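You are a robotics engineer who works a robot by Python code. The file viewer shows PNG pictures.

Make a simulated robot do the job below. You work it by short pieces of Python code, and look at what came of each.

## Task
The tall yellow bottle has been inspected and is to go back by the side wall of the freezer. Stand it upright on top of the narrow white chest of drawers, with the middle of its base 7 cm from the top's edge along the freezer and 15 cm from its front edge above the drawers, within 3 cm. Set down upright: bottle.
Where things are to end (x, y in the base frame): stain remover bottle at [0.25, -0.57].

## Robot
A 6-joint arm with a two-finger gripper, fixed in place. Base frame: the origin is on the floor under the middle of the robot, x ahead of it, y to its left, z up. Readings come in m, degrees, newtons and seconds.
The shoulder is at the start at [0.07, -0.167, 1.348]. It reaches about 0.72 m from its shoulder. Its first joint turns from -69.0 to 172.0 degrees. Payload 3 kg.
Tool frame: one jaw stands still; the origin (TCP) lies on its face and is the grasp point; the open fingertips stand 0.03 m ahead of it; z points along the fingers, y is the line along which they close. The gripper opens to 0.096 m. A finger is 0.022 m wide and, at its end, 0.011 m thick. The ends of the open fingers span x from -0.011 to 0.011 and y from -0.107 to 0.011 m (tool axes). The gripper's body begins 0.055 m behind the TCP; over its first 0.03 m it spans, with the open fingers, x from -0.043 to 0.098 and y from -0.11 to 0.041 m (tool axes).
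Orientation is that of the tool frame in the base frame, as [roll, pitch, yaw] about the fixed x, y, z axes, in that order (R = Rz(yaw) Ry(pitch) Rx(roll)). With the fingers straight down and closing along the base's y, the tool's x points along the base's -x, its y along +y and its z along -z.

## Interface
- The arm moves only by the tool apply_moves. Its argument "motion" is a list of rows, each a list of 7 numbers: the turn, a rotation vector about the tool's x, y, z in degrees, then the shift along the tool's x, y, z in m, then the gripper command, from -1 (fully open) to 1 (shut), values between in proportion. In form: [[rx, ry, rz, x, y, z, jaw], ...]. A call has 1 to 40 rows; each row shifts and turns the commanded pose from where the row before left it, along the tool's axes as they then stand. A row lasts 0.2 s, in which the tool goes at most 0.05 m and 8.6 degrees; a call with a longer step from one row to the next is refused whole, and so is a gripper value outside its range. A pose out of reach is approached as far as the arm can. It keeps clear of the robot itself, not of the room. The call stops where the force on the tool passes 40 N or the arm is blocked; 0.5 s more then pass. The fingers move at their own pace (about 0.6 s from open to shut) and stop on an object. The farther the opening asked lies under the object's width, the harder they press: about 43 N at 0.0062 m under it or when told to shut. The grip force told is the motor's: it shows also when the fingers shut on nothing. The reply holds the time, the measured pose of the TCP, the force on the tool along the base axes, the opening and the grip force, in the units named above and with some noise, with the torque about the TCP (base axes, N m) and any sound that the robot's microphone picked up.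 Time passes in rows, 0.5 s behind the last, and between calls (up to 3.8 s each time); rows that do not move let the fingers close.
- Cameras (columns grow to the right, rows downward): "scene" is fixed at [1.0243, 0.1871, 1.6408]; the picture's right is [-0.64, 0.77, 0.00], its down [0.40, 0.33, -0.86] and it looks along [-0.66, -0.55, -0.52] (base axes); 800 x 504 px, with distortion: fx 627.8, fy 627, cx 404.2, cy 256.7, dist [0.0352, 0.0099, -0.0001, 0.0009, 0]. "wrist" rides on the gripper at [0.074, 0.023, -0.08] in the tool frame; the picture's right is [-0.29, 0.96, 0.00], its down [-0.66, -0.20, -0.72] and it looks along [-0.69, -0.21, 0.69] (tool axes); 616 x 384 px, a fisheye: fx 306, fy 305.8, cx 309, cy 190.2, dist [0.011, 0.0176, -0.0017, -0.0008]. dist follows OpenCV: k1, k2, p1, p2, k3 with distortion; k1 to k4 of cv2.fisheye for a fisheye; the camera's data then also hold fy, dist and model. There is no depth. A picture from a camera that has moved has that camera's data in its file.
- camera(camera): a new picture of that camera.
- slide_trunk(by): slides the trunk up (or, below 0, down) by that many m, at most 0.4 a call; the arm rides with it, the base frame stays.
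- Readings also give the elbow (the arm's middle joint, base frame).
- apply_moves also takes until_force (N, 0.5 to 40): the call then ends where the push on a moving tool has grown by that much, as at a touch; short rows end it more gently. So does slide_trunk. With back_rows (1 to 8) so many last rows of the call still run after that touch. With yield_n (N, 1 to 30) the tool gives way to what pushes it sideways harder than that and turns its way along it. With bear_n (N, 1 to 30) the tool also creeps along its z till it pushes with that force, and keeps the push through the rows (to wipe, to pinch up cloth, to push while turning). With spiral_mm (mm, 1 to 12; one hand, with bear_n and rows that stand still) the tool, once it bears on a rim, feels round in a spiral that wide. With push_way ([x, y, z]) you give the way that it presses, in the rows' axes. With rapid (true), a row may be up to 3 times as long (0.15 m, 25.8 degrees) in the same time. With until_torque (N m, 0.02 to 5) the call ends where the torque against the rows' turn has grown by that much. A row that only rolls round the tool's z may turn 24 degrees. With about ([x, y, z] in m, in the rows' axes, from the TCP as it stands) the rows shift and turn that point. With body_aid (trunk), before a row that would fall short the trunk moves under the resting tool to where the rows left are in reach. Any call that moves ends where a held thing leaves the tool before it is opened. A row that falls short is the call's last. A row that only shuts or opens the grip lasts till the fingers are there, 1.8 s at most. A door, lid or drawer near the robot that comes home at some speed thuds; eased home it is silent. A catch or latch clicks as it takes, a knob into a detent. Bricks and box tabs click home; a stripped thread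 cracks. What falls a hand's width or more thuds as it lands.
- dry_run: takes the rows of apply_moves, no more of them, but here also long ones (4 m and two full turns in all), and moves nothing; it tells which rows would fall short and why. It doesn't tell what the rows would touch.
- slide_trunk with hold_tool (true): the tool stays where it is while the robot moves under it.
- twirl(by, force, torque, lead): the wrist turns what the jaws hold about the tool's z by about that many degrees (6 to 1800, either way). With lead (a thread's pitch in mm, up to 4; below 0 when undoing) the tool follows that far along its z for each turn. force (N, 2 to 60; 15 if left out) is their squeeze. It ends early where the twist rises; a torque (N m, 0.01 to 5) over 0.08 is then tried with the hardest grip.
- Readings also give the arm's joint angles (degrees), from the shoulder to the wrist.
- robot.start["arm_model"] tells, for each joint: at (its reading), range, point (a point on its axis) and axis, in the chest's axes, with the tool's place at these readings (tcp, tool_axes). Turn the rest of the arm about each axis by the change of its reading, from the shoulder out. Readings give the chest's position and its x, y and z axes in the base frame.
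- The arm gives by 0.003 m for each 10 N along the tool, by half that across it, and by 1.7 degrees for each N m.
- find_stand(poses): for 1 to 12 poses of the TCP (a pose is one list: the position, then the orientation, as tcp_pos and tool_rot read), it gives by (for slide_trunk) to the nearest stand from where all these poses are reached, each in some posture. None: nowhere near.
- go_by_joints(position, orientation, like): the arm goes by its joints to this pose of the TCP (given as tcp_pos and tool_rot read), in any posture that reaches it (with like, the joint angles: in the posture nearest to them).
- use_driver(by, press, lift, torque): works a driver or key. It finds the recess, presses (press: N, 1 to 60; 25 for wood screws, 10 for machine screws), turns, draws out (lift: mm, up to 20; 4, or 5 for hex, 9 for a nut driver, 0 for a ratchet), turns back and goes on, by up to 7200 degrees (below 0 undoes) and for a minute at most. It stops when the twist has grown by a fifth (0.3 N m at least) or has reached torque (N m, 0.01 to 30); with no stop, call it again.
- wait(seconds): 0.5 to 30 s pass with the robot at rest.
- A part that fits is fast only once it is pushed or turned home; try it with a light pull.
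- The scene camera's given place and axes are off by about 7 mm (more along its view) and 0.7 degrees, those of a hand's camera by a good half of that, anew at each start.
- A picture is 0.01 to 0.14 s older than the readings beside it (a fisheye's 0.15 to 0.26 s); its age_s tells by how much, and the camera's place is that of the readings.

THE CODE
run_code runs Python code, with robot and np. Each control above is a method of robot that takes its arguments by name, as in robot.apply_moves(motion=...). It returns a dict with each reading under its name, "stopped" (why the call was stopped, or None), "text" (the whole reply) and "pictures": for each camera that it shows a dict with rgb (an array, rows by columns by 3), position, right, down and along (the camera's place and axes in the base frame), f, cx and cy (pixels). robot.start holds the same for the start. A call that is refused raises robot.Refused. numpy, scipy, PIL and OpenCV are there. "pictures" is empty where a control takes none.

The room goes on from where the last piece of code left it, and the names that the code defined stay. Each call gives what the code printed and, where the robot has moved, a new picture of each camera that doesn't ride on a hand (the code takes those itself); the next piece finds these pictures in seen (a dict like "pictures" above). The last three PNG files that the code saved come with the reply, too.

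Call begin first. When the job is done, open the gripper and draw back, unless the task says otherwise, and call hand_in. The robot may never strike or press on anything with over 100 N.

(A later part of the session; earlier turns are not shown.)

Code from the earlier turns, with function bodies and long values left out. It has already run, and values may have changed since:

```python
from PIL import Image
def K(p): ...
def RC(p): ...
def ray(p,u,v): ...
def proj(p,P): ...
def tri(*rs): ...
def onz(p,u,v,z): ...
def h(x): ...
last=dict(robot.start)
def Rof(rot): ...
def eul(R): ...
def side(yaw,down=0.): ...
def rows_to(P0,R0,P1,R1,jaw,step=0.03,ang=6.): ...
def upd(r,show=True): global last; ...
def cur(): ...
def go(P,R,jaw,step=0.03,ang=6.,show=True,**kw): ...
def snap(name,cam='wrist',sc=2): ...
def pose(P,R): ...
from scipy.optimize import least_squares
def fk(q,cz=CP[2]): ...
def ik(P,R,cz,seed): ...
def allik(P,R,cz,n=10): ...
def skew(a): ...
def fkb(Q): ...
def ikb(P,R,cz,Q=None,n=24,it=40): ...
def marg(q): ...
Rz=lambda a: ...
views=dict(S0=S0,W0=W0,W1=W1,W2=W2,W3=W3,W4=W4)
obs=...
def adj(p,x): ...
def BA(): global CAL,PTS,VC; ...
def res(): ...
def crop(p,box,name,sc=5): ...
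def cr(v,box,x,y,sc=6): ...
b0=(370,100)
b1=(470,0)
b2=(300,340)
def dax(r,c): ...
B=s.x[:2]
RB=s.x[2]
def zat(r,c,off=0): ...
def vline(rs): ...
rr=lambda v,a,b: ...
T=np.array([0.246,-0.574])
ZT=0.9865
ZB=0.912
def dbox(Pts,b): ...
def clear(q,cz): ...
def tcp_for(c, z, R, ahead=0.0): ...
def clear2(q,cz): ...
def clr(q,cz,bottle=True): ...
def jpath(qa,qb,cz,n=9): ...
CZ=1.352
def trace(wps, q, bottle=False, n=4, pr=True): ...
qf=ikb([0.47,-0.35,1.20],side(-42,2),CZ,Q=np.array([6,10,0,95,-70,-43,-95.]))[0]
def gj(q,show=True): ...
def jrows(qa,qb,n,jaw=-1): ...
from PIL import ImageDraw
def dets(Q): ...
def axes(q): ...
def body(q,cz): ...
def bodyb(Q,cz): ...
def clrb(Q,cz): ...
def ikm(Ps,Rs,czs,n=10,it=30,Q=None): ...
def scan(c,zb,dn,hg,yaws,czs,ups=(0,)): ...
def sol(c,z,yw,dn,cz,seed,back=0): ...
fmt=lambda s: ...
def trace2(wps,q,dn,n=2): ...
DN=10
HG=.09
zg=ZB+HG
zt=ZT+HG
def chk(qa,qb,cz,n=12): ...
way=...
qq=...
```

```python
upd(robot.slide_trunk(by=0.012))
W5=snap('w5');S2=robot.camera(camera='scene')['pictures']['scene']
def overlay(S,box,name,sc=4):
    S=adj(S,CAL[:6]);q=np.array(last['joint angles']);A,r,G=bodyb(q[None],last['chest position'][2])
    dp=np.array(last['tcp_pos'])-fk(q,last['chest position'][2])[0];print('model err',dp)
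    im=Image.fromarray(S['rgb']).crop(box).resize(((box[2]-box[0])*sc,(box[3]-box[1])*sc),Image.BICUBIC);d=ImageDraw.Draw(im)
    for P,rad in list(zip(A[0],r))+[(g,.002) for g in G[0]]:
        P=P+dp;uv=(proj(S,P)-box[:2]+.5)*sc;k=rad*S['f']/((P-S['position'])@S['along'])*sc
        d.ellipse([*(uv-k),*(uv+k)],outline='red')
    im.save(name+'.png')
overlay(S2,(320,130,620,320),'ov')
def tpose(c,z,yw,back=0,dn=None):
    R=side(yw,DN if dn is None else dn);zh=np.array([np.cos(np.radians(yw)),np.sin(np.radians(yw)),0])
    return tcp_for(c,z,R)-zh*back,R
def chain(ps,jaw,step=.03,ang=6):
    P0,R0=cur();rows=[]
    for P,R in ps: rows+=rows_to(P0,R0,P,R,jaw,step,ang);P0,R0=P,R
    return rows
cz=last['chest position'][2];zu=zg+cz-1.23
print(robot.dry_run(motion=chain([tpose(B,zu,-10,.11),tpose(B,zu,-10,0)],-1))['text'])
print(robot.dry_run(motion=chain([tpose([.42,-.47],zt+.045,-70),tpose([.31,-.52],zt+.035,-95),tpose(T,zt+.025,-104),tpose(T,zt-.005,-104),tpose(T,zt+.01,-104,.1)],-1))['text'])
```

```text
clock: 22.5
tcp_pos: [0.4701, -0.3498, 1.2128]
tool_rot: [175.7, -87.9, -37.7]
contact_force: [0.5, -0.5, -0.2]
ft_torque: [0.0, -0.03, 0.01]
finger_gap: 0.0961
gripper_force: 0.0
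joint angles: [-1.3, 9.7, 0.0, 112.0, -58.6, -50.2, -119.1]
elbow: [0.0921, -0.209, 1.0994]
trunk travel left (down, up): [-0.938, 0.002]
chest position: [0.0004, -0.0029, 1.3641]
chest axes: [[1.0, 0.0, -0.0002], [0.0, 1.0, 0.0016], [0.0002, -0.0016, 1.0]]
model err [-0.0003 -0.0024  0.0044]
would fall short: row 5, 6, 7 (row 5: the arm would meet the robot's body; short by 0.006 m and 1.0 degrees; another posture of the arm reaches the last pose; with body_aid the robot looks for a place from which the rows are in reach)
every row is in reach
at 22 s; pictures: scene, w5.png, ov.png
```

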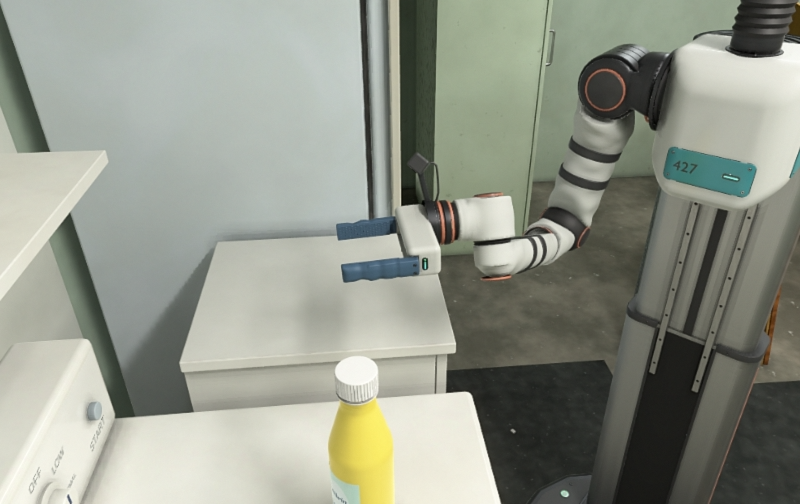

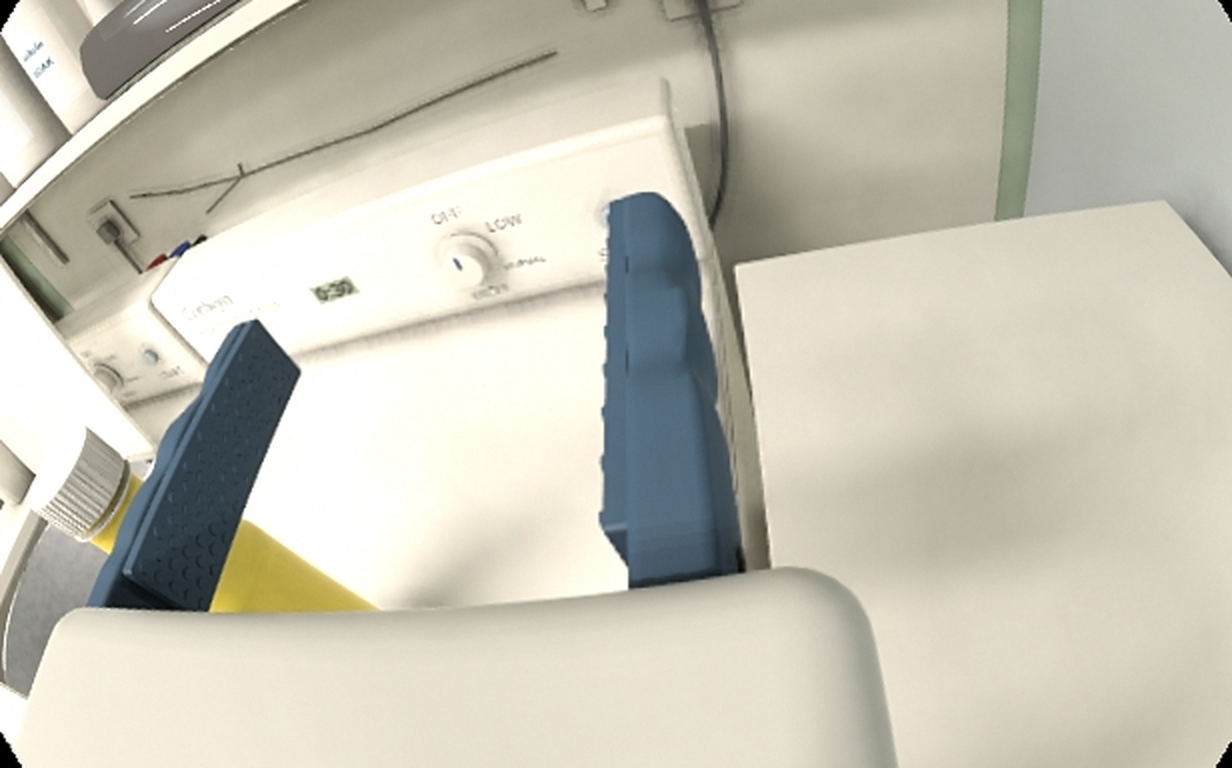

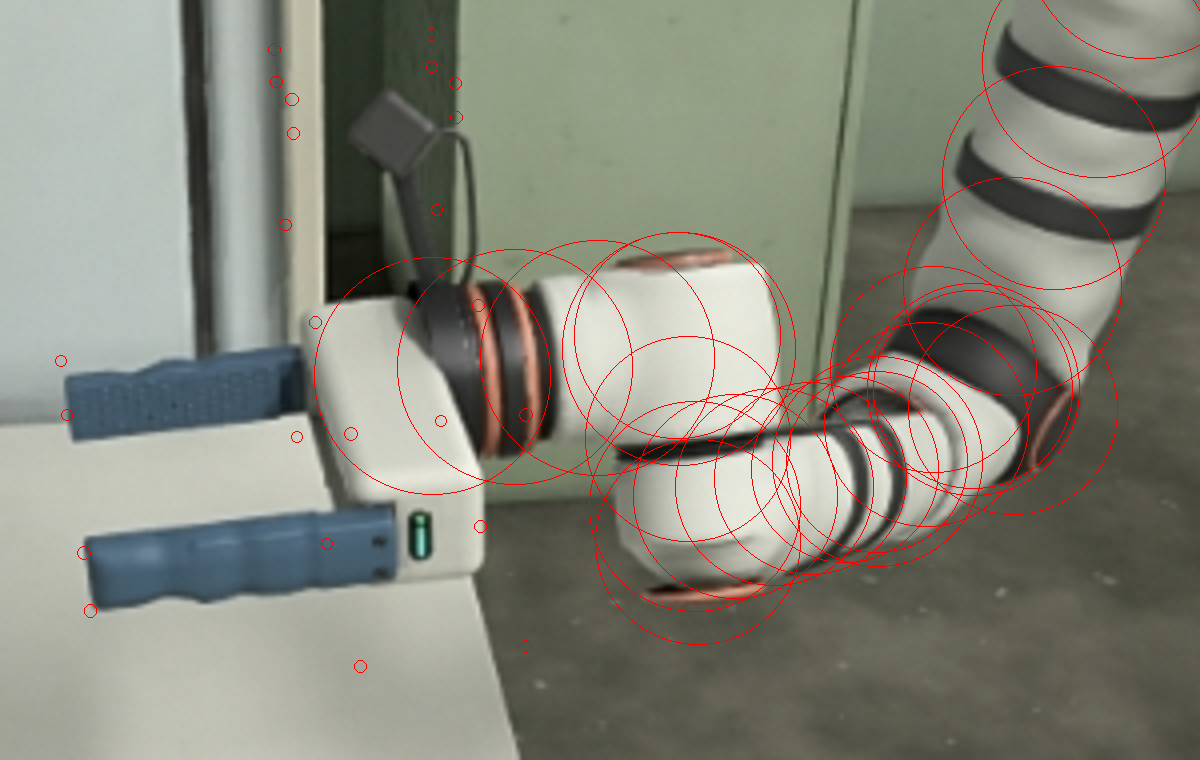

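```python
for yw in (-5,-10,-14):
  for c in (1.23,1.255):
    for bk in (.075,.09):
        zu=zg+cz-c;yv=side(yw)[:,1]
        ps=[tpose(B+yv[:2]*.10,zu,yw-8,bk+.01),tpose(B,zu,yw,bk),tpose(B,zu,yw,0)]
        s=sol(B,zg,yw,DN,c,[30,-7,0,74,-42,-22,-140])
        print(yw,c,bk,robot.dry_run(motion=chain(ps,-1))['text'][:110],'|',fmt(s),'|',fmt(sol(B,zg,yw,DN,c,s[0],bk)))
```

```text
-5 1.23 0.075 every row is in reach | [28, -5, 69, -25, -19, -159] m13 a0.056 h0.057 col0.20 det-6.1 | [12, -9, 95, -18, -27, -171] m1 a0.055 h0.057 col0.14 det-7.4
-5 1.23 0.09 every row is in reach | [28, -5, 69, -25, -19, -159] m13 a0.056 h0.057 col0.20 det-6.1 | none
-5 1.255 0.075 every row is in reach | [28, -4, 62, -37, -12, -145] m19 a0.047 h0.057 col0.21 det-3.2 | [11, -8, 90, -22, -21, -166] m6 a0.055 h0.057 col0.14 det-5.9
-5 1.255 0.09 every row is in reach | [28, -4, 62, -37, -12, -145] m19 a0.047 h0.057 col0.21 det-3.2 | [7, -9, 95, -20, -22, -169] m3 a0.047 h0.057 col0.12 det-5.9
-10 1.23 0.075 would fall short: row 8 (row 8: the arm would meet the robot's body; short by 0.014 m and 1.0 degrees; another | [28, -6, 66, -46, -19, -138] m17 a0.040 h0.057 col0.20 det-5.9 | [12, -13, 92, -35, -25, -157] m10 a0.065 h0.057 col0.13 det-6.5
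-10 1.23 0.09 would fall short: row 8 (row 8: the arm would meet the robot's body; short by 0.024 m and 2.0 degrees; another | [28, -6, 66, -46, -19, -138] m17 a0.040 h0.057 col0.20 det-5.9 | [9, -14, 96, -34, -26, -161] m9 a0.065 h0.057 col0.11 det-6.2
-10 1.255 0.075 every row is in reach | [27, -3, 59, -64, -13, -117] m20 a0.025 h0.057 col0.21 det-4.3 | [11, -11, 86, -44, -20, -147] m12 a0.057 h0.057 col0.13 det-5.2
-10 1.255 0.09 would fall short: row 8 (row 8: the arm would meet the robot's body; short by 0.009 m and 1.0 degrees; another | [27, -3, 59, -64, -13, -117] m20 a0.025 h0.057 col0.21 det-4.3 | [7, -12, 90, -42, -20, -150] m11 a0.065 h0.057 col0.11 det-4.9
-14 1.23 0.075 would fall short: row 8 (row 8: the arm would meet the robot's body; short by 0.029 m and 3.0 degrees; another | [28, -6, 64, -59, -21, -125] m17 a0.030 h0.057 col0.20 det-7.1 | [12, -14, 88, -50, -25, -144] m9 a0.060 h0.057 col0.12 det-6.7
-14 1.23 0.09 would fall short: row 7, 8 (row 7: the arm would meet the robot's body; short by 0.014 m and 1.0 degrees; anot | [28, -6, 64, -59, -21, -125] m17 a0.030 h0.057 col0.20 det-7.1 | [9, -16, 92, -49, -25, -148] m7 a0.065 h0.057 col0.11 det-6.2
-14 1.255 0.075 would fall short: row 9 (row 9: the arm would meet the robot's body; short by 0.006 m and 1.0 degrees; another | [27, -4, 58, -74, -17, -107] m19 a0.020 h0.057 col0.20 det-6.3 | [11, -12, 83, -60, -21, -131] m11 a0.048 h0.057 col0.13 det-6.1
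-14 1.255 0.09 would fall short: row 9 (row 9: the arm would meet the robot's body; short by 0.021 m and 2.0 degrees; another | [27, -4, 58, -74, -17, -107] m19 a0.020 h0.057 col0.20 det-6.3 | [8, -14, 87, -59, -21, -134] m9 a0.058 h0.057 col0.11 det-5.6
at 22 s; pictures: scene
```

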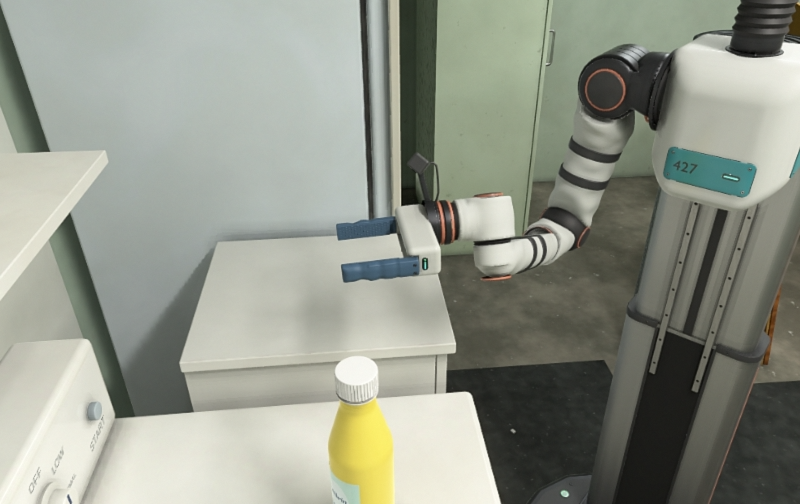

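```python
YW=-7;CZP=1.245;zu=zg+cz-CZP;yv=side(YW)[:,1]
def mv(ps,jaw,step=.02,ang=4,show=True,**kw):
    rows=chain(ps,jaw,step,ang);t=robot.dry_run(motion=rows)['text']
    if 'every row' not in t: print('DRY',t);return None
    return upd(robot.apply_moves(motion=rows,**kw),show)
mv([tpose(B+yv[:2]*.12,zu,YW-10,.105)],-1)
upd(robot.wait(seconds=.5),False);W6=snap('w6')
```

```text
clock: 24.3
tcp_pos: [0.5446, -0.2902, 1.1214]
tool_rot: [179.3, -80.2, -16.3]
contact_force: [0.1, -0.3, 0.5]
ft_torque: [0.02, -0.01, -0.02]
finger_gap: 0.0961
gripper_force: 0.1
joint angles: [2.2, 5.7, 0.0, 96.4, -38.3, -25.3, -135.9]
elbow: [0.107, -0.1929, 1.0989]
joints allow a turn about the tool's z of: [310.0, -30.0]
trunk travel left (down, up): [-0.938, 0.002]
chest position: [0.0013, -0.0029, 1.3631]
chest axes: [[1.0, 0.0, -0.0007], [0.0, 1.0, 0.0016], [0.0007, -0.0016, 1.0]]
at 25 s; pictures: scene, w6.png
```

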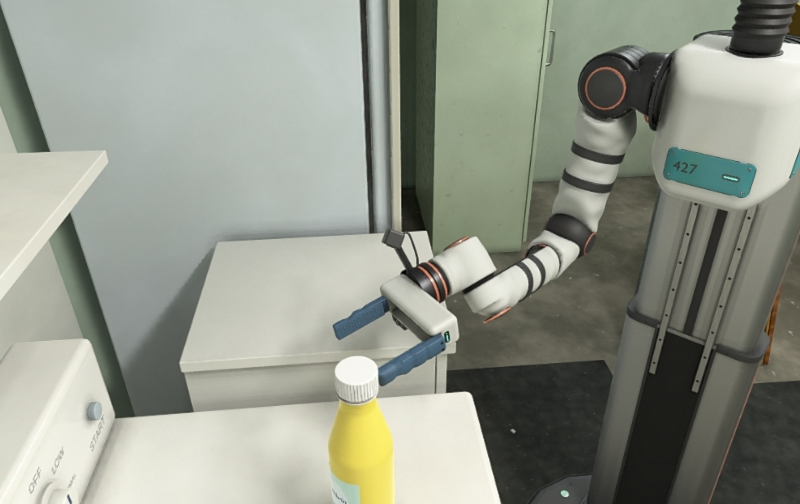

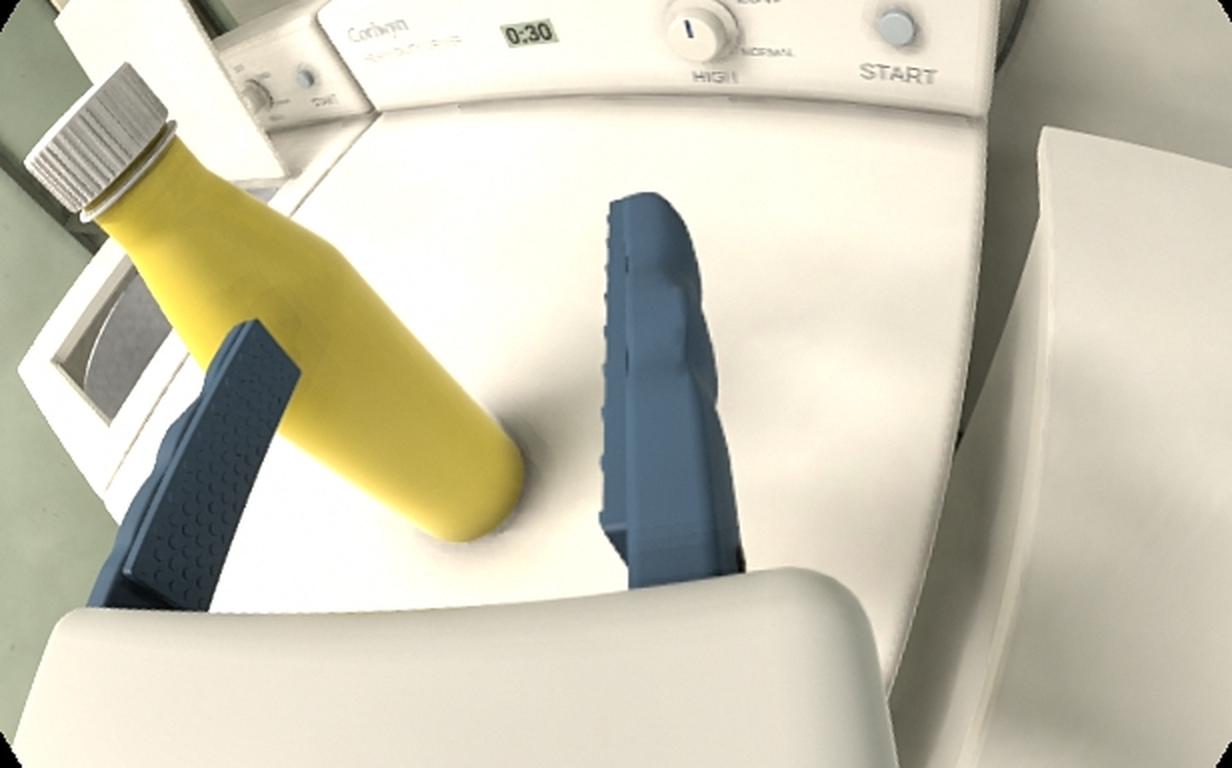

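```python
views['W5']=W5;views['W6']=W6
obs['BN']['W5']=(735,266);obs['BF']['W5']=(1162,201);obs['BN']['W6']=(1043,126);obs['ST']['W6']=(897,28)
BA();res()
u=PTS['BF']-PTS['FF'];v=PTS['FN']-PTS['FF'];u/=np.linalg.norm(u);v/=np.linalg.norm(v);print('target',PTS['FF']+.15*u+.07*v)
def ymask(p):
    a=p['rgb'].astype(float);return (a[...,0]+a[...,1])/2-a[...,2]
def edge(p,a,b):
    # subpixel yellow edge from inside point a to outside point b (2x picture coordinates)
    from scipy.ndimage import map_coordinates as mc
    a=np.array([h(x) for x in a]);b=np.array([h(x) for x in b]);s=np.linspace(0,1,200);L=a+(b-a)*s[:,None]
    y=mc(ymask(p),[L[:,1],L[:,0]],order=1);th=(y[:20].mean()+y[-20:].mean())/2;i=np.argmax(y<th);return L[i]
E6=[edge(W6,a,b) for a,b in[((360,295),(385,270)),((410,350),(435,325)),((465,410),(490,385)),((310,435),(295,460)),((360,468),(345,492)),((405,500),(390,525))]]
sil=[cr('W0',b0,155,280),cr('W0',b0,222,490),cr('W0',b0,362,210),cr('W0',b0,452,420),
     cr('W1',b1,340,62),cr('W1',b1,560,192),cr('W1',b1,220,277),cr('W1',b1,420,428),
     cr('S0',b2,177,720),cr('S0',b2,563,700),cr('S0',b2,568,950)]+[ray(VC['W6'],*e) for e in E6]
s=least_squares(lambda x:[abs(dax(r,x[:2]))-x[2] for r in sil],[.667,-.171,.037]);print(s.x,s.fun)
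B=s.x[:2];RB=s.x[2]
print('base z',zat(rr('W6',503,520),B,RB-.002))
```

```text
cost 35.232359573029896 max 6.912768489809175
[ 0.0038 -0.0046 -0.0047] [-0.5328  0.2018  0.4261] [-0.0007  0.0033  0.0022] [-0.2726  0.0653 -0.0558]
FF [ 0.0895 -0.5189  0.9886]
BF [ 0.3991 -0.8286  0.9886]
BN [ 0.666  -0.5619  0.9886]
FN [ 0.3555 -0.2529  0.9885]
ST [ 0.8023 -0.5589  0.995 ]
SP [-0.3864 -0.4961  0.0061]
MC [-0.926  -0.4126  0.0045]
SHt [ 0.6302 -0.699   1.2966]
SHb [ 0.6301 -0.7008  1.2792]
FF {'S0': [0.0, 0.0], 'W1': [-0.2, -0.5], 'W2': [-0.1, 0.3], 'W3': [0.2, 0.1], 'W4': [0.6, -0.2]}
BF {'S0': [-0.0, -0.2], 'W0': [-0.5, 0.1], 'W1': [0.9, 0.1], 'W2': [-0.1, -0.1], 'W5': [0.2, 0.4]}
BN {'S0': [-0.3, -0.4], 'W0': [0.9, -0.5], 'W1': [-0.7, 0.2], 'W2': [-0.0, -0.7], 'W3': [0.5, 0.4], 'W4': [-0.1, 0.3], 'W5': [-0.1, -0.4], 'W6': [-0.0, 0.5]}
FN {'S0': [0.4, -0.1], 'W0': [-0.2, 0.3]}
ST {'S0': [-0.0, 0.2], 'W0': [0.0, -0.1], 'W1': [-0.4, 0.4], 'W2': [0.1, -0.6], 'W3': [-0.2, -0.1], 'W4': [-0.4, 0.1], 'W6': [-0.1, -0.5]}
SP {'S0': [0.5, 0.1], 'W2': [0.7, 0.5], 'W3': [-0.0, 0.1], 'W4': [0.1, -0.2]}
MC {'S0': [-0.5, 0.2], 'W2': [0.5, 0.5], 'W3': [-0.5, -0.3], 'W4': [-0.7, -0.3]}
SHt {'S0': [-0.0, -0.1], 'W3': [-0.5, -0.1], 'W4': [0.5, 0.1]}
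SHb {'S0': [0.0, 0.3], 'W3': [0.1, -0.1], 'W4': [-0.1, 0.4]}
target [ 0.245  -0.5755  0.9886]
[ 0.6697 -0.1673  0.0375] [-0.0004 -0.0001  0.0023 -0.      0.0003 -0.0011  0.0016 -0.0006 -0.0005
 -0.0002 -0.0002  0.0001  0.0001 -0.0001 -0.0001 -0.0004 -0.0006]
base z 0.9111294898185269
at 25 s; pictures: none, as the robot has not moved
```

```python
ZT=0.988;zt=ZT+HG;T=np.array([0.246,-0.574])
Bc=B+yv[:2]*.0105
r=mv([tpose(Bc+yv[:2]*.03,zu,YW-2,.087),tpose(Bc,zu,YW,.082)],-1,step=.015,until_force=6)
if r and not r['stopped']:
    upd(robot.slide_trunk(by=float(zg-last['tcp_pos'][2]),until_force=8))
W7=snap('w7')
```

```text
clock: 29.2
tcp_pos: [0.5817, -0.208, 1.1214]
tool_rot: [-178.9, -79.7, -7.9]
contact_force: [0.6, 0.1, -0.3]
ft_torque: [0.0, -0.03, -0.01]
finger_gap: 0.0961
gripper_force: 0.1
joint angles: [8.8, -8.1, 0.0, 93.5, -24.1, -23.4, -164.1]
elbow: [0.1374, -0.129, 1.107]
joints allow a turn about the tool's z of: [330.0, -10.0]
trunk travel left (down, up): [-0.938, 0.002]
chest position: [0.0012, -0.0025, 1.3631]
chest axes: [[1.0, 0.0, -0.0006], [0.0, 1.0, 0.0013], [0.0006, -0.0013, 1.0]]
clock: 37.1
tcp_pos: [0.5806, -0.2072, 1.0016]
tool_rot: [-179.0, -79.7, -8.0]
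contact_force: [0.1, -0.4, 0.3]
ft_torque: [0.01, -0.02, -0.01]
finger_gap: 0.0961
gripper_force: 0.1
joint angles: [8.7, -7.8, 0.0, 93.0, -24.5, -22.8, -163.4]
elbow: [0.1363, -0.1312, 0.9884]
trunk travel left (down, up): [-0.818, 0.122]
chest position: [-0.0002, -0.0012, 1.247]
chest axes: [[1.0, 0.0, -0.0006], [0.0, 1.0, 0.0012], [0.0006, -0.0012, 1.0]]
at 37 s; pictures: scene, w7.png
```

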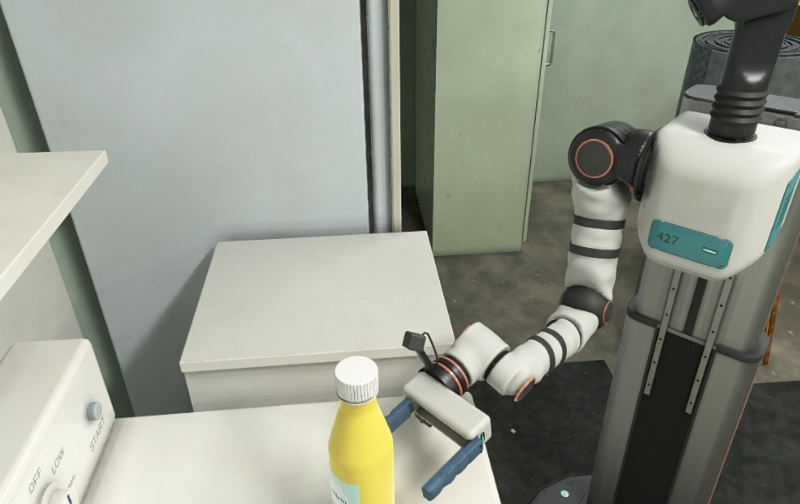

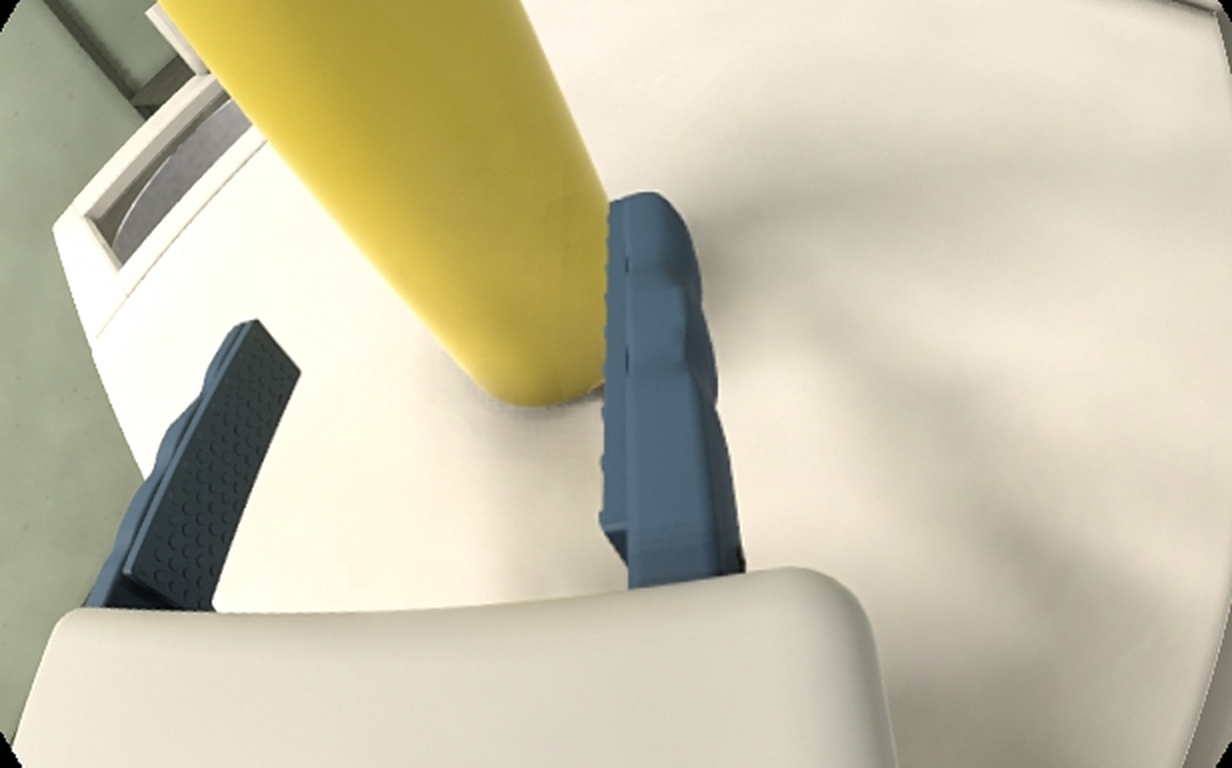

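```python
def axis_fit(p,segs,r0=None):
    pc=adj(p,CAL[6:]);rs=[ray(pc,*edge(p,a,b)) for a,b in segs]
    s=least_squares(lambda x:[abs(dax(r,x))-RB for r in rs],B if r0 is None else r0);return s.x,s.fun
c,f=axis_fit(W7,[((255,100),(235,115)),((325,180),(300,200)),((400,270),(375,290)),((455,335),(430,355)),((520,40),(555,25)),((550,110),(585,95)),((575,165),(605,150))])
print(c,f,B)
P,R=cur();print('in tool',R.T@(np.r_[c,P[2]]-P),R.T@(np.r_[B,P[2]]-P))
if np.linalg.norm(c-B)<.004:
    B=(B+c)/2;Bc=B+yv[:2]*.0105
    mv([tpose(Bc,zg,YW,0)],-1,step=.01,until_force=3)
    W8=snap('w8')
```

```text
[ 0.6684 -0.1681] [ 0.0005  0.     -0.0002 -0.0004 -0.0001 -0.      0.0001] [ 0.6697 -0.1673]
in tool [ 0.0146 -0.0495  0.081 ] [ 0.0148 -0.0505  0.0823]
clock: 41.5
tcp_pos: [0.6645, -0.2152, 1.0023]
tool_rot: [-178.8, -80.4, -7.9]
contact_force: [0.4, 0.3, 0.4]
ft_torque: [0.0, -0.03, 0.01]
finger_gap: 0.0961
gripper_force: 0.2
joint angles: [27.4, -2.7, 0.0, 62.3, -42.8, -12.4, -138.8]
elbow: [0.213, -0.155, 1.0189]
joints allow a turn about the tool's z of: [320.0, -30.0]
trunk travel left (down, up): [-0.818, 0.122]
chest position: [0.0003, -0.0013, 1.247]
chest axes: [[1.0, 0.0, -0.001], [0.0, 1.0, 0.0013], [0.001, -0.0013, 1.0]]
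at 42 s; pictures: scene, w8.png
```

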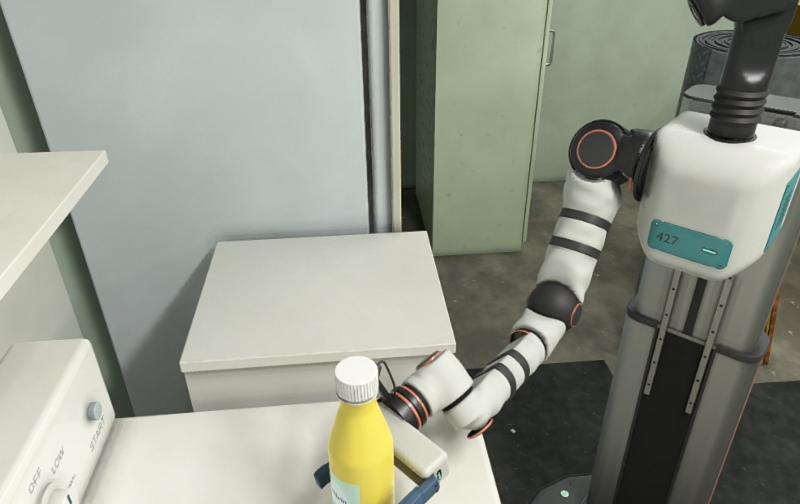

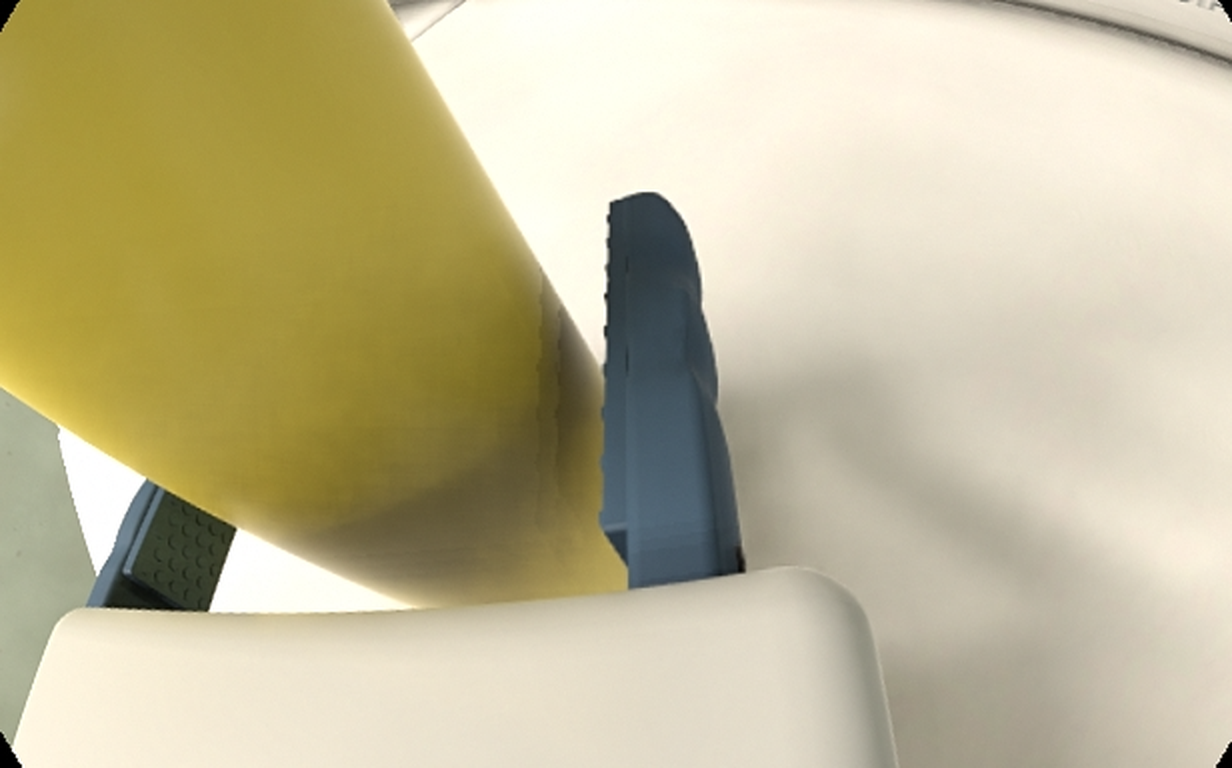

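```python
c,f=axis_fit(W8,[((395,50),(430,30)),((450,150),(485,130)),((505,250),(540,230)),((35,385),(20,415)),((100,425),(85,458)),((290,530),(275,562))])
P,R=cur();print(c,f,'in tool',R.T@(np.r_[c,P[2]]-P),R.T@(np.r_[B,P[2]]-P))
B=(B+c)/2
mv([tpose(B+yv[:2]*.0008,zg,YW,0)],-1,step=.003,until_force=2.5)
gap2jaw=lambda g: 1-2*g/0.096
rows=[[0,0,0,0,0,0,float(gap2jaw(g))] for g in(.090,.084,.080,.076,.072)]
upd(robot.apply_moves(motion=rows))
```

```text
[ 0.6666 -0.1695] [-0.     -0.      0.0001  0.0001  0.0001 -0.0002] in tool [-0.0007 -0.0456 -0.0032] [-0.0003 -0.0477 -0.001 ]
clock: 42.5
tcp_pos: [0.6641, -0.2073, 1.0036]
tool_rot: [179.4, -79.9, -6.3]
contact_force: [0.3, 0.2, 0.6]
ft_torque: [0.02, 0.0, -0.03]
finger_gap: 0.0961
gripper_force: 0.1
joint angles: [27.0, -4.0, 0.0, 63.4, -42.6, -13.7, -140.4]
elbow: [0.2106, -0.1472, 1.0225]
joints allow a turn about the tool's z of: [310.0, -30.0]
trunk travel left (down, up): [-0.818, 0.122]
chest position: [0.0003, -0.0012, 1.247]
chest axes: [[1.0, 0.0, -0.001], [0.0, 1.0, 0.0012], [0.001, -0.0012, 1.0]]
clock: 44.1
tcp_pos: [0.6636, -0.2069, 1.0038]
tool_rot: [178.5, -79.7, -5.8]
contact_force: [-0.9, -0.3, 1.8]
mean force: [0.08, -0.04, 0.22]
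ft_torque: [-0.02, -0.02, 0.0]
finger_gap: 0.0743
gripper_force: 11.7
joint angles: [27.0, -4.1, 0.0, 63.2, -44.2, -13.9, -138.9]
elbow: [0.2133, -0.1461, 1.0233]
joints allow a turn about the tool's z of: [310.0, -30.0]
trunk travel left (down, up): [-0.818, 0.122]
chest position: [-0.0001, -0.0011, 1.2471]
chest axes: [[1.0, 0.0, -0.0007], [0.0, 1.0, 0.0011], [0.0007, -0.0011, 1.0]]
at 44 s; pictures: scene
```

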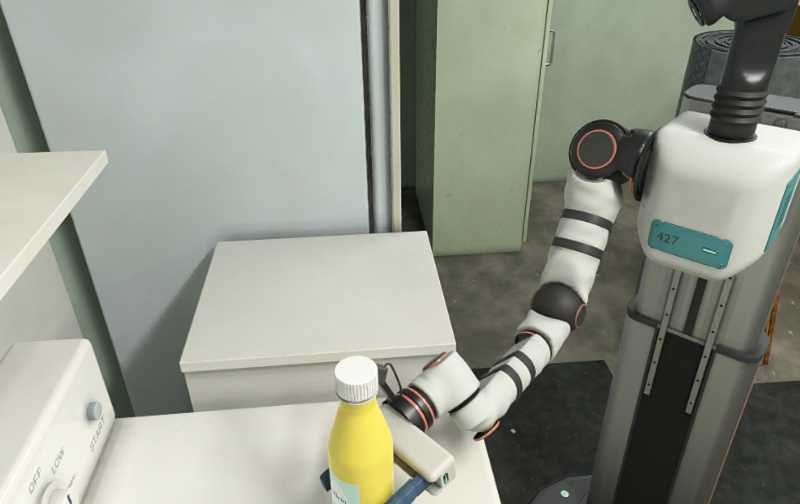

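```python
JAW=float(gap2jaw(.0675))
upd(robot.apply_moves(motion=[[0,0,0,0,0,0,JAW]]*3))
Pg,Rg=cur();W9=snap('w9')
upd(robot.slide_trunk(by=0.02))
upd(robot.wait(seconds=1.0))
W10=snap('w10')
```

```text
clock: 45.0
tcp_pos: [0.6636, -0.2068, 1.0038]
tool_rot: [178.5, -79.7, -5.8]
contact_force: [0.3, 0.4, 1.7]
mean force: [0.03, 0.37, 1.42]
ft_torque: [-0.04, -0.03, 0.03]
finger_gap: 0.0741
gripper_force: 42.3
joint angles: [27.0, -4.1, 0.0, 63.3, -44.0, -13.9, -139.1]
elbow: [0.2141, -0.1503, 1.0235]
joints allow a turn about the tool's z of: [310.0, -30.0]
trunk travel left (down, up): [-0.818, 0.122]
chest position: [0.0, -0.001, 1.247]
chest axes: [[1.0, 0.0, -0.0008], [0.0, 1.0, 0.001], [0.0008, -0.001, 1.0]]
clock: 45.9
tcp_pos: [0.6643, -0.2074, 1.021]
tool_rot: [176.8, -79.4, -4.1]
contact_force: [-0.3, 0.4, -6.7]
ft_torque: [-0.23, 0.01, 0.0]
finger_gap: 0.0741
gripper_force: 42.5
joint angles: [27.1, -4.4, 0.0, 64.7, -40.6, -15.3, -143.3]
elbow: [0.2144, -0.1474, 1.0396]
trunk travel left (down, up): [-0.838, 0.102]
chest position: [0.0024, -0.0024, 1.2634]
chest axes: [[1.0, 0.0, -0.0025], [0.0, 1.0, 0.0016], [0.0025, -0.0016, 1.0]]
clock: 46.9
tcp_pos: [0.6629, -0.2071, 1.0218]
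tool_rot: [178.9, -80.1, -6.1]
contact_force: [0.6, 0.0, -6.4]
mean force: [0.02, -0.12, -5.96]
ft_torque: [-0.29, 0.04, 0.01]
finger_gap: 0.0741
gripper_force: 42.0
joint angles: [26.9, -4.2, 0.0, 64.4, -42.2, -14.4, -141.2]
elbow: [0.2102, -0.1494, 1.0376]
trunk travel left (down, up): [-0.838, 0.102]
chest position: [0.0021, -0.0024, 1.2635]
chest axes: [[1.0, 0.0, -0.0022], [0.0, 1.0, 0.0016], [0.0022, -0.0016, 1.0]]
at 47 s; pictures: scene, w9.png, w10.png
```

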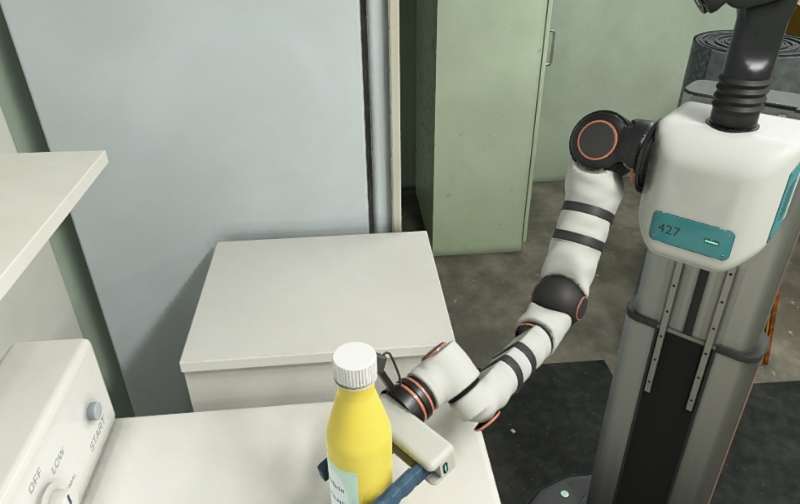

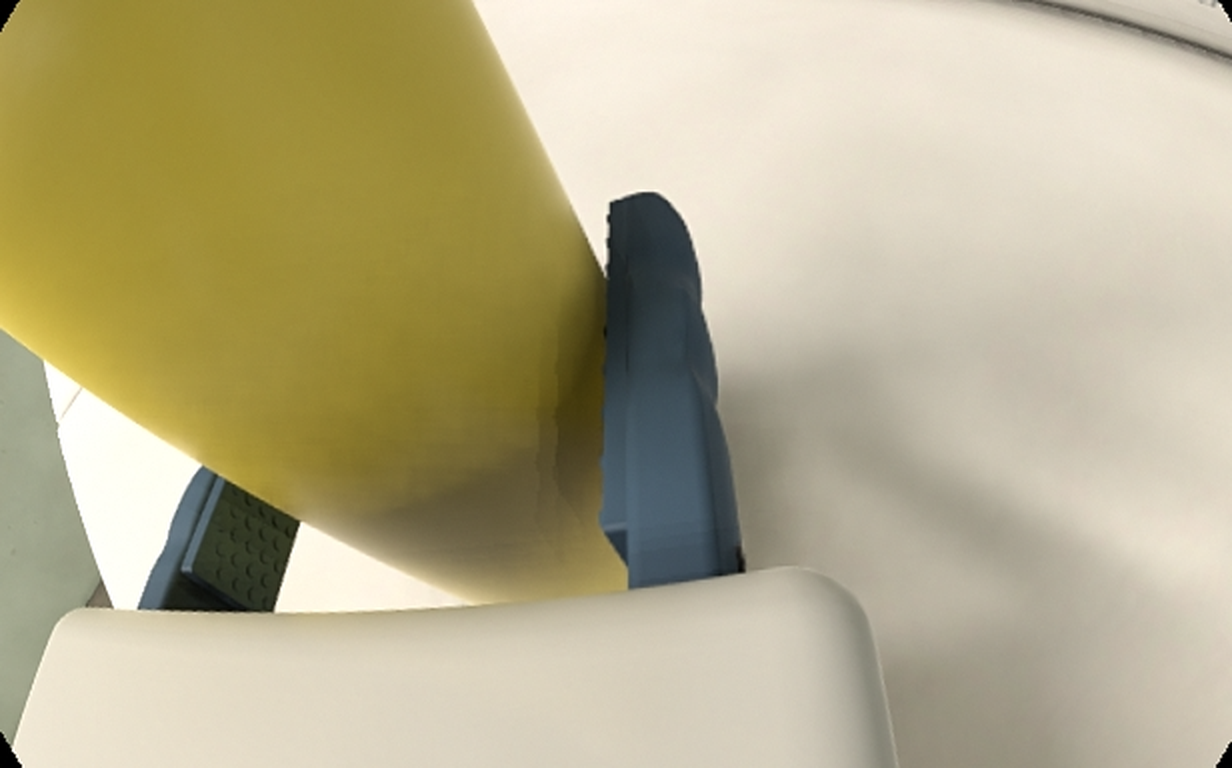

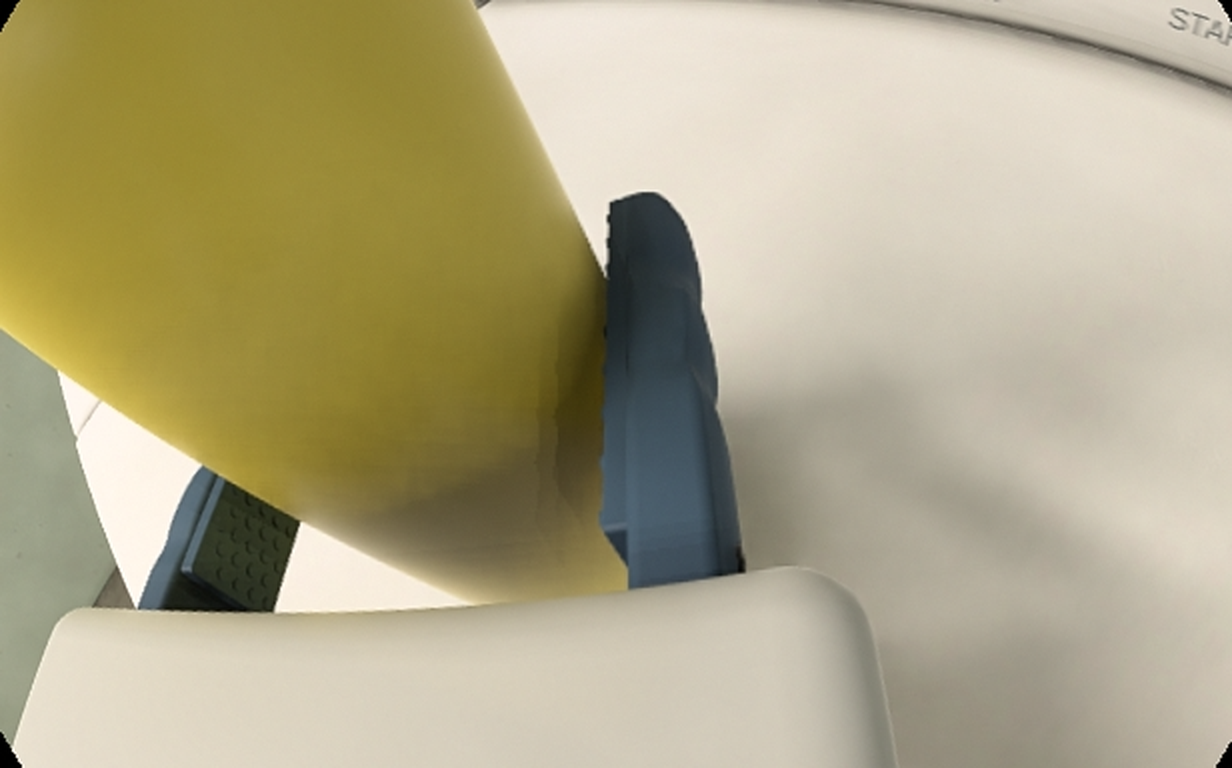

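```python
DN=10.3;HG=Pg[2]-ZB;zt=ZT+HG;RB=0.0372
upd(robot.slide_trunk(by=0.10))
cz=last['chest position'][2]
CW=[([.61,-.25],zt+.05,-27),([.55,-.33],zt+.05,-43),([.42,-.47],zt+.045,-71),([.31,-.52],zt+.035,-96),(T,zt+.02,-105)]
o=trace2([[*B,last['tcp_pos'][2],YW,cz,0]]+[[*c,z,y,cz,0] for c,z,y in CW]+[[*T,zt,-105,cz,0]],last['joint angles'],DN,2)
print(robot.dry_run(motion=chain([tpose(*w) for w in CW],JAW))['text'])
```

```text
clock: 48.7
tcp_pos: [0.6616, -0.2082, 1.1209]
tool_rot: [-179.4, -79.8, -7.6]
contact_force: [1.1, -0.5, -7.0]
ft_torque: [-0.22, 0.02, -0.02]
finger_gap: 0.0741
gripper_force: 42.2
joint angles: [26.7, -4.1, 0.0, 64.0, -42.4, -14.0, -140.6]
elbow: [0.214, -0.1471, 1.1401]
trunk travel left (down, up): [-0.938, 0.002]
chest position: [0.0021, -0.001, 1.3653]
chest axes: [[1.0, 0.0, -0.0023], [0.0, 1.0, 0.0017], [0.0023, -0.0017, 1.0]]
[ 0.668 -0.169  1.121 -7.     1.365  0.   ] [27, -4, 64, -40, -15, -143] m19 a0.122 h0.176 col0.20 det-4.5
[  0.639  -0.209   1.125 -17.      1.365   0.   ] [21, -2, 73, -53, -23, -128] m21 a0.109 h0.158 col0.19 det-7.4
[  0.61   -0.25    1.13  -27.      1.365   0.   ] [16, 0, 80, -59, -31, -120] m23 a0.099 h0.140 col0.18 det-10.2
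[  0.58   -0.29    1.13  -35.      1.365   0.   ] [11, 4, 86, -60, -39, -115] m27 a0.090 h0.119 col0.18 det-11.8
[  0.55   -0.33    1.13  -43.      1.365   0.   ] [7, 8, 90, -60, -46, -110] m31 a0.083 h0.111 col0.18 det-12.9
[  0.485  -0.4     1.127 -57.      1.365   0.   ] [-1, 18, 96, -57, -61, -102] m41 a0.070 h0.108 col0.20 det-13.4
[  0.42   -0.47    1.125 -71.      1.365   0.   ] [-9, 31, 99, -49, -76, -91] m39 a0.066 h0.106 col0.25 det-12.3
[  0.365  -0.495   1.12  -83.5     1.365   0.   ] [-15, 35, 101, -46, -89, -85] m26 a0.062 h0.101 col0.26 det-11.6
[  0.31   -0.52    1.115 -96.      1.365   0.   ] [-20, 41, 102, -39, -102, -77] m13 a0.058 h0.096 col0.28 det-10.0
[   0.278   -0.547    1.107 -100.5      1.365    0.   ] [-28, 49, 102, -28, -105, -67] m10 a0.055 h0.073 col0.31 det-7.7
[   0.246   -0.574    1.1   -105.       1.365    0.   ] [-37, 58, 102, -15, -107, -54] m8 a0.054 h0.034 col0.33 det-4.8
[   0.246   -0.574    1.09  -105.       1.365    0.   ] [-33, 54, 99, -20, -105, -57] m10 a0.042 h0.034 col0.32 det-6.9
[   0.246   -0.574    1.08  -105.       1.365    0.   ] [-31, 50, 96, -24, -103, -59] m12 a0.031 h0.034 col0.31 det-8.6
every row is in reach
at 49 s; pictures: scene
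```

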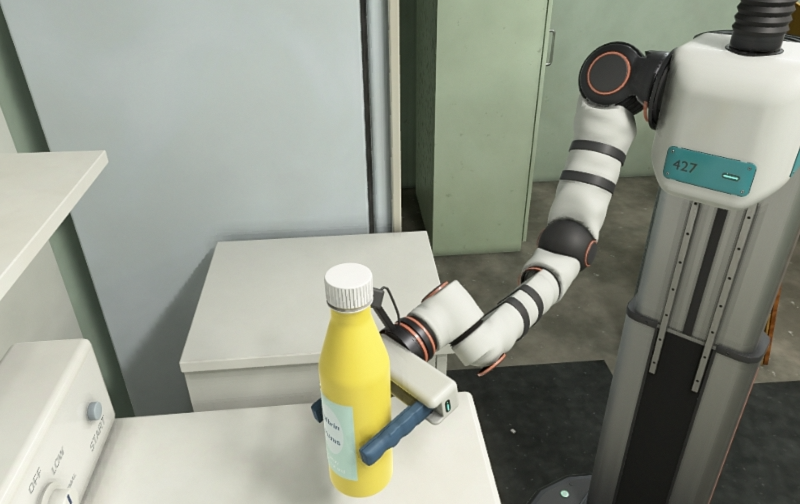

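```python
r=mv([tpose(*w) for w in CW[:3]],JAW,step=.015,ang=3,until_force=10)
W11=snap('w11')
```

```text
clock: 64.9
tcp_pos: [0.3857, -0.4812, 1.1266]
tool_rot: [179.1, -79.7, -70.2]
contact_force: [-0.6, -1.0, -6.1]
ft_torque: [-0.07, 0.21, 0.0]
finger_gap: 0.0741
gripper_force: 42.7
joint angles: [-9.2, 29.7, 0.0, 98.9, -50.6, -75.5, -91.3]
elbow: [0.062, -0.3001, 1.1313]
joints allow a turn about the tool's z of: [260.0, -80.0]
trunk travel left (down, up): [-0.938, 0.002]
chest position: [0.0016, -0.004, 1.3658]
chest axes: [[1.0, 0.0, -0.0009], [0.0, 1.0, 0.003], [0.0009, -0.003, 1.0]]
at 65 s; pictures: scene, w11.png
```

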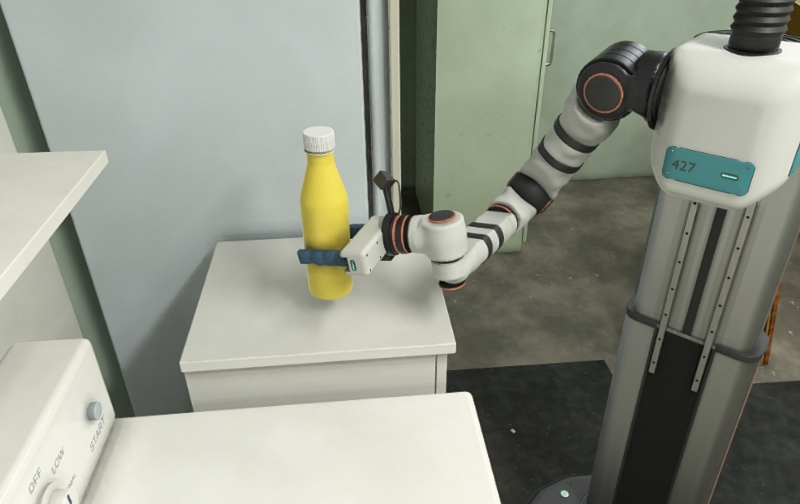

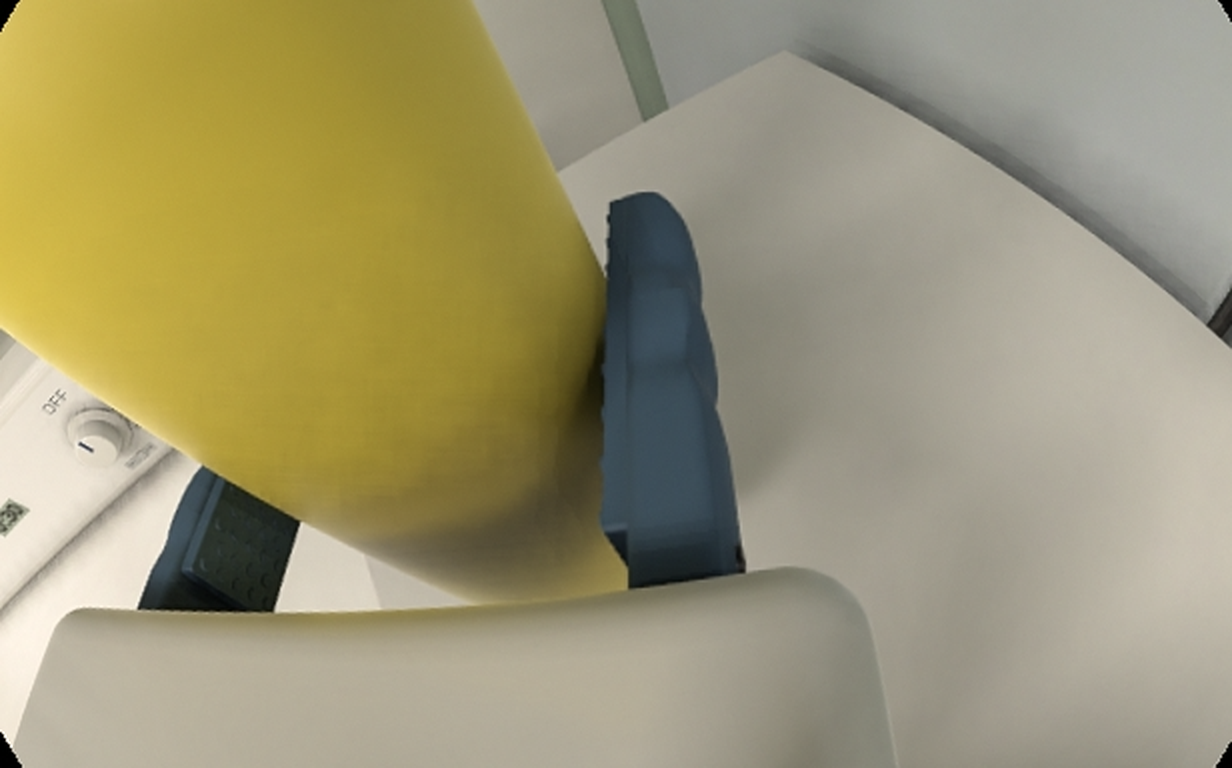

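```python
r=mv([tpose(*w) for w in CW[3:]],JAW,step=.012,ang=3,until_force=6)
upd(robot.wait(seconds=.6),False)
W12=snap('w12');S3=robot.camera(camera='scene')['pictures']['scene'];overlay(S3,(280,80,580,300),'ov')
P,R=cur();print('bottle axis',P-R[:,1]*RB,'up in tool now',R.T@[0,0,1],'at grasp',Rg.T@[0,0,1])
```

```text
clock: 74.1
tcp_pos: [0.2093, -0.5635, 1.1009]
tool_rot: [-179.0, -79.7, -105.8]
contact_force: [-0.6, 1.0, -6.4]
ft_torque: [0.06, 0.25, -0.01]
finger_gap: 0.0741
gripper_force: 41.9
joint angles: [-35.7, 56.2, 0.0, 102.0, -17.7, -107.3, -55.5]
elbow: [0.0037, -0.3857, 1.2243]
joints allow a turn about the tool's z of: [220.0, -110.0]
trunk travel left (down, up): [-0.938, 0.002]
chest position: [0.0002, -0.0046, 1.3659]
chest axes: [[1.0, 0.0, -0.0002], [0.0, 1.0, 0.0038], [0.0002, -0.0038, 1.0]]
model err [-0.0007 -0.0042  0.002 ]
bottle axis [ 0.245  -0.5729  1.1012] up in tool now [ 0.9839 -0.0022 -0.1788] at grasp [ 0.9839  0.0047 -0.1787]
at 75 s; pictures: scene, w12.png, ov.png
```

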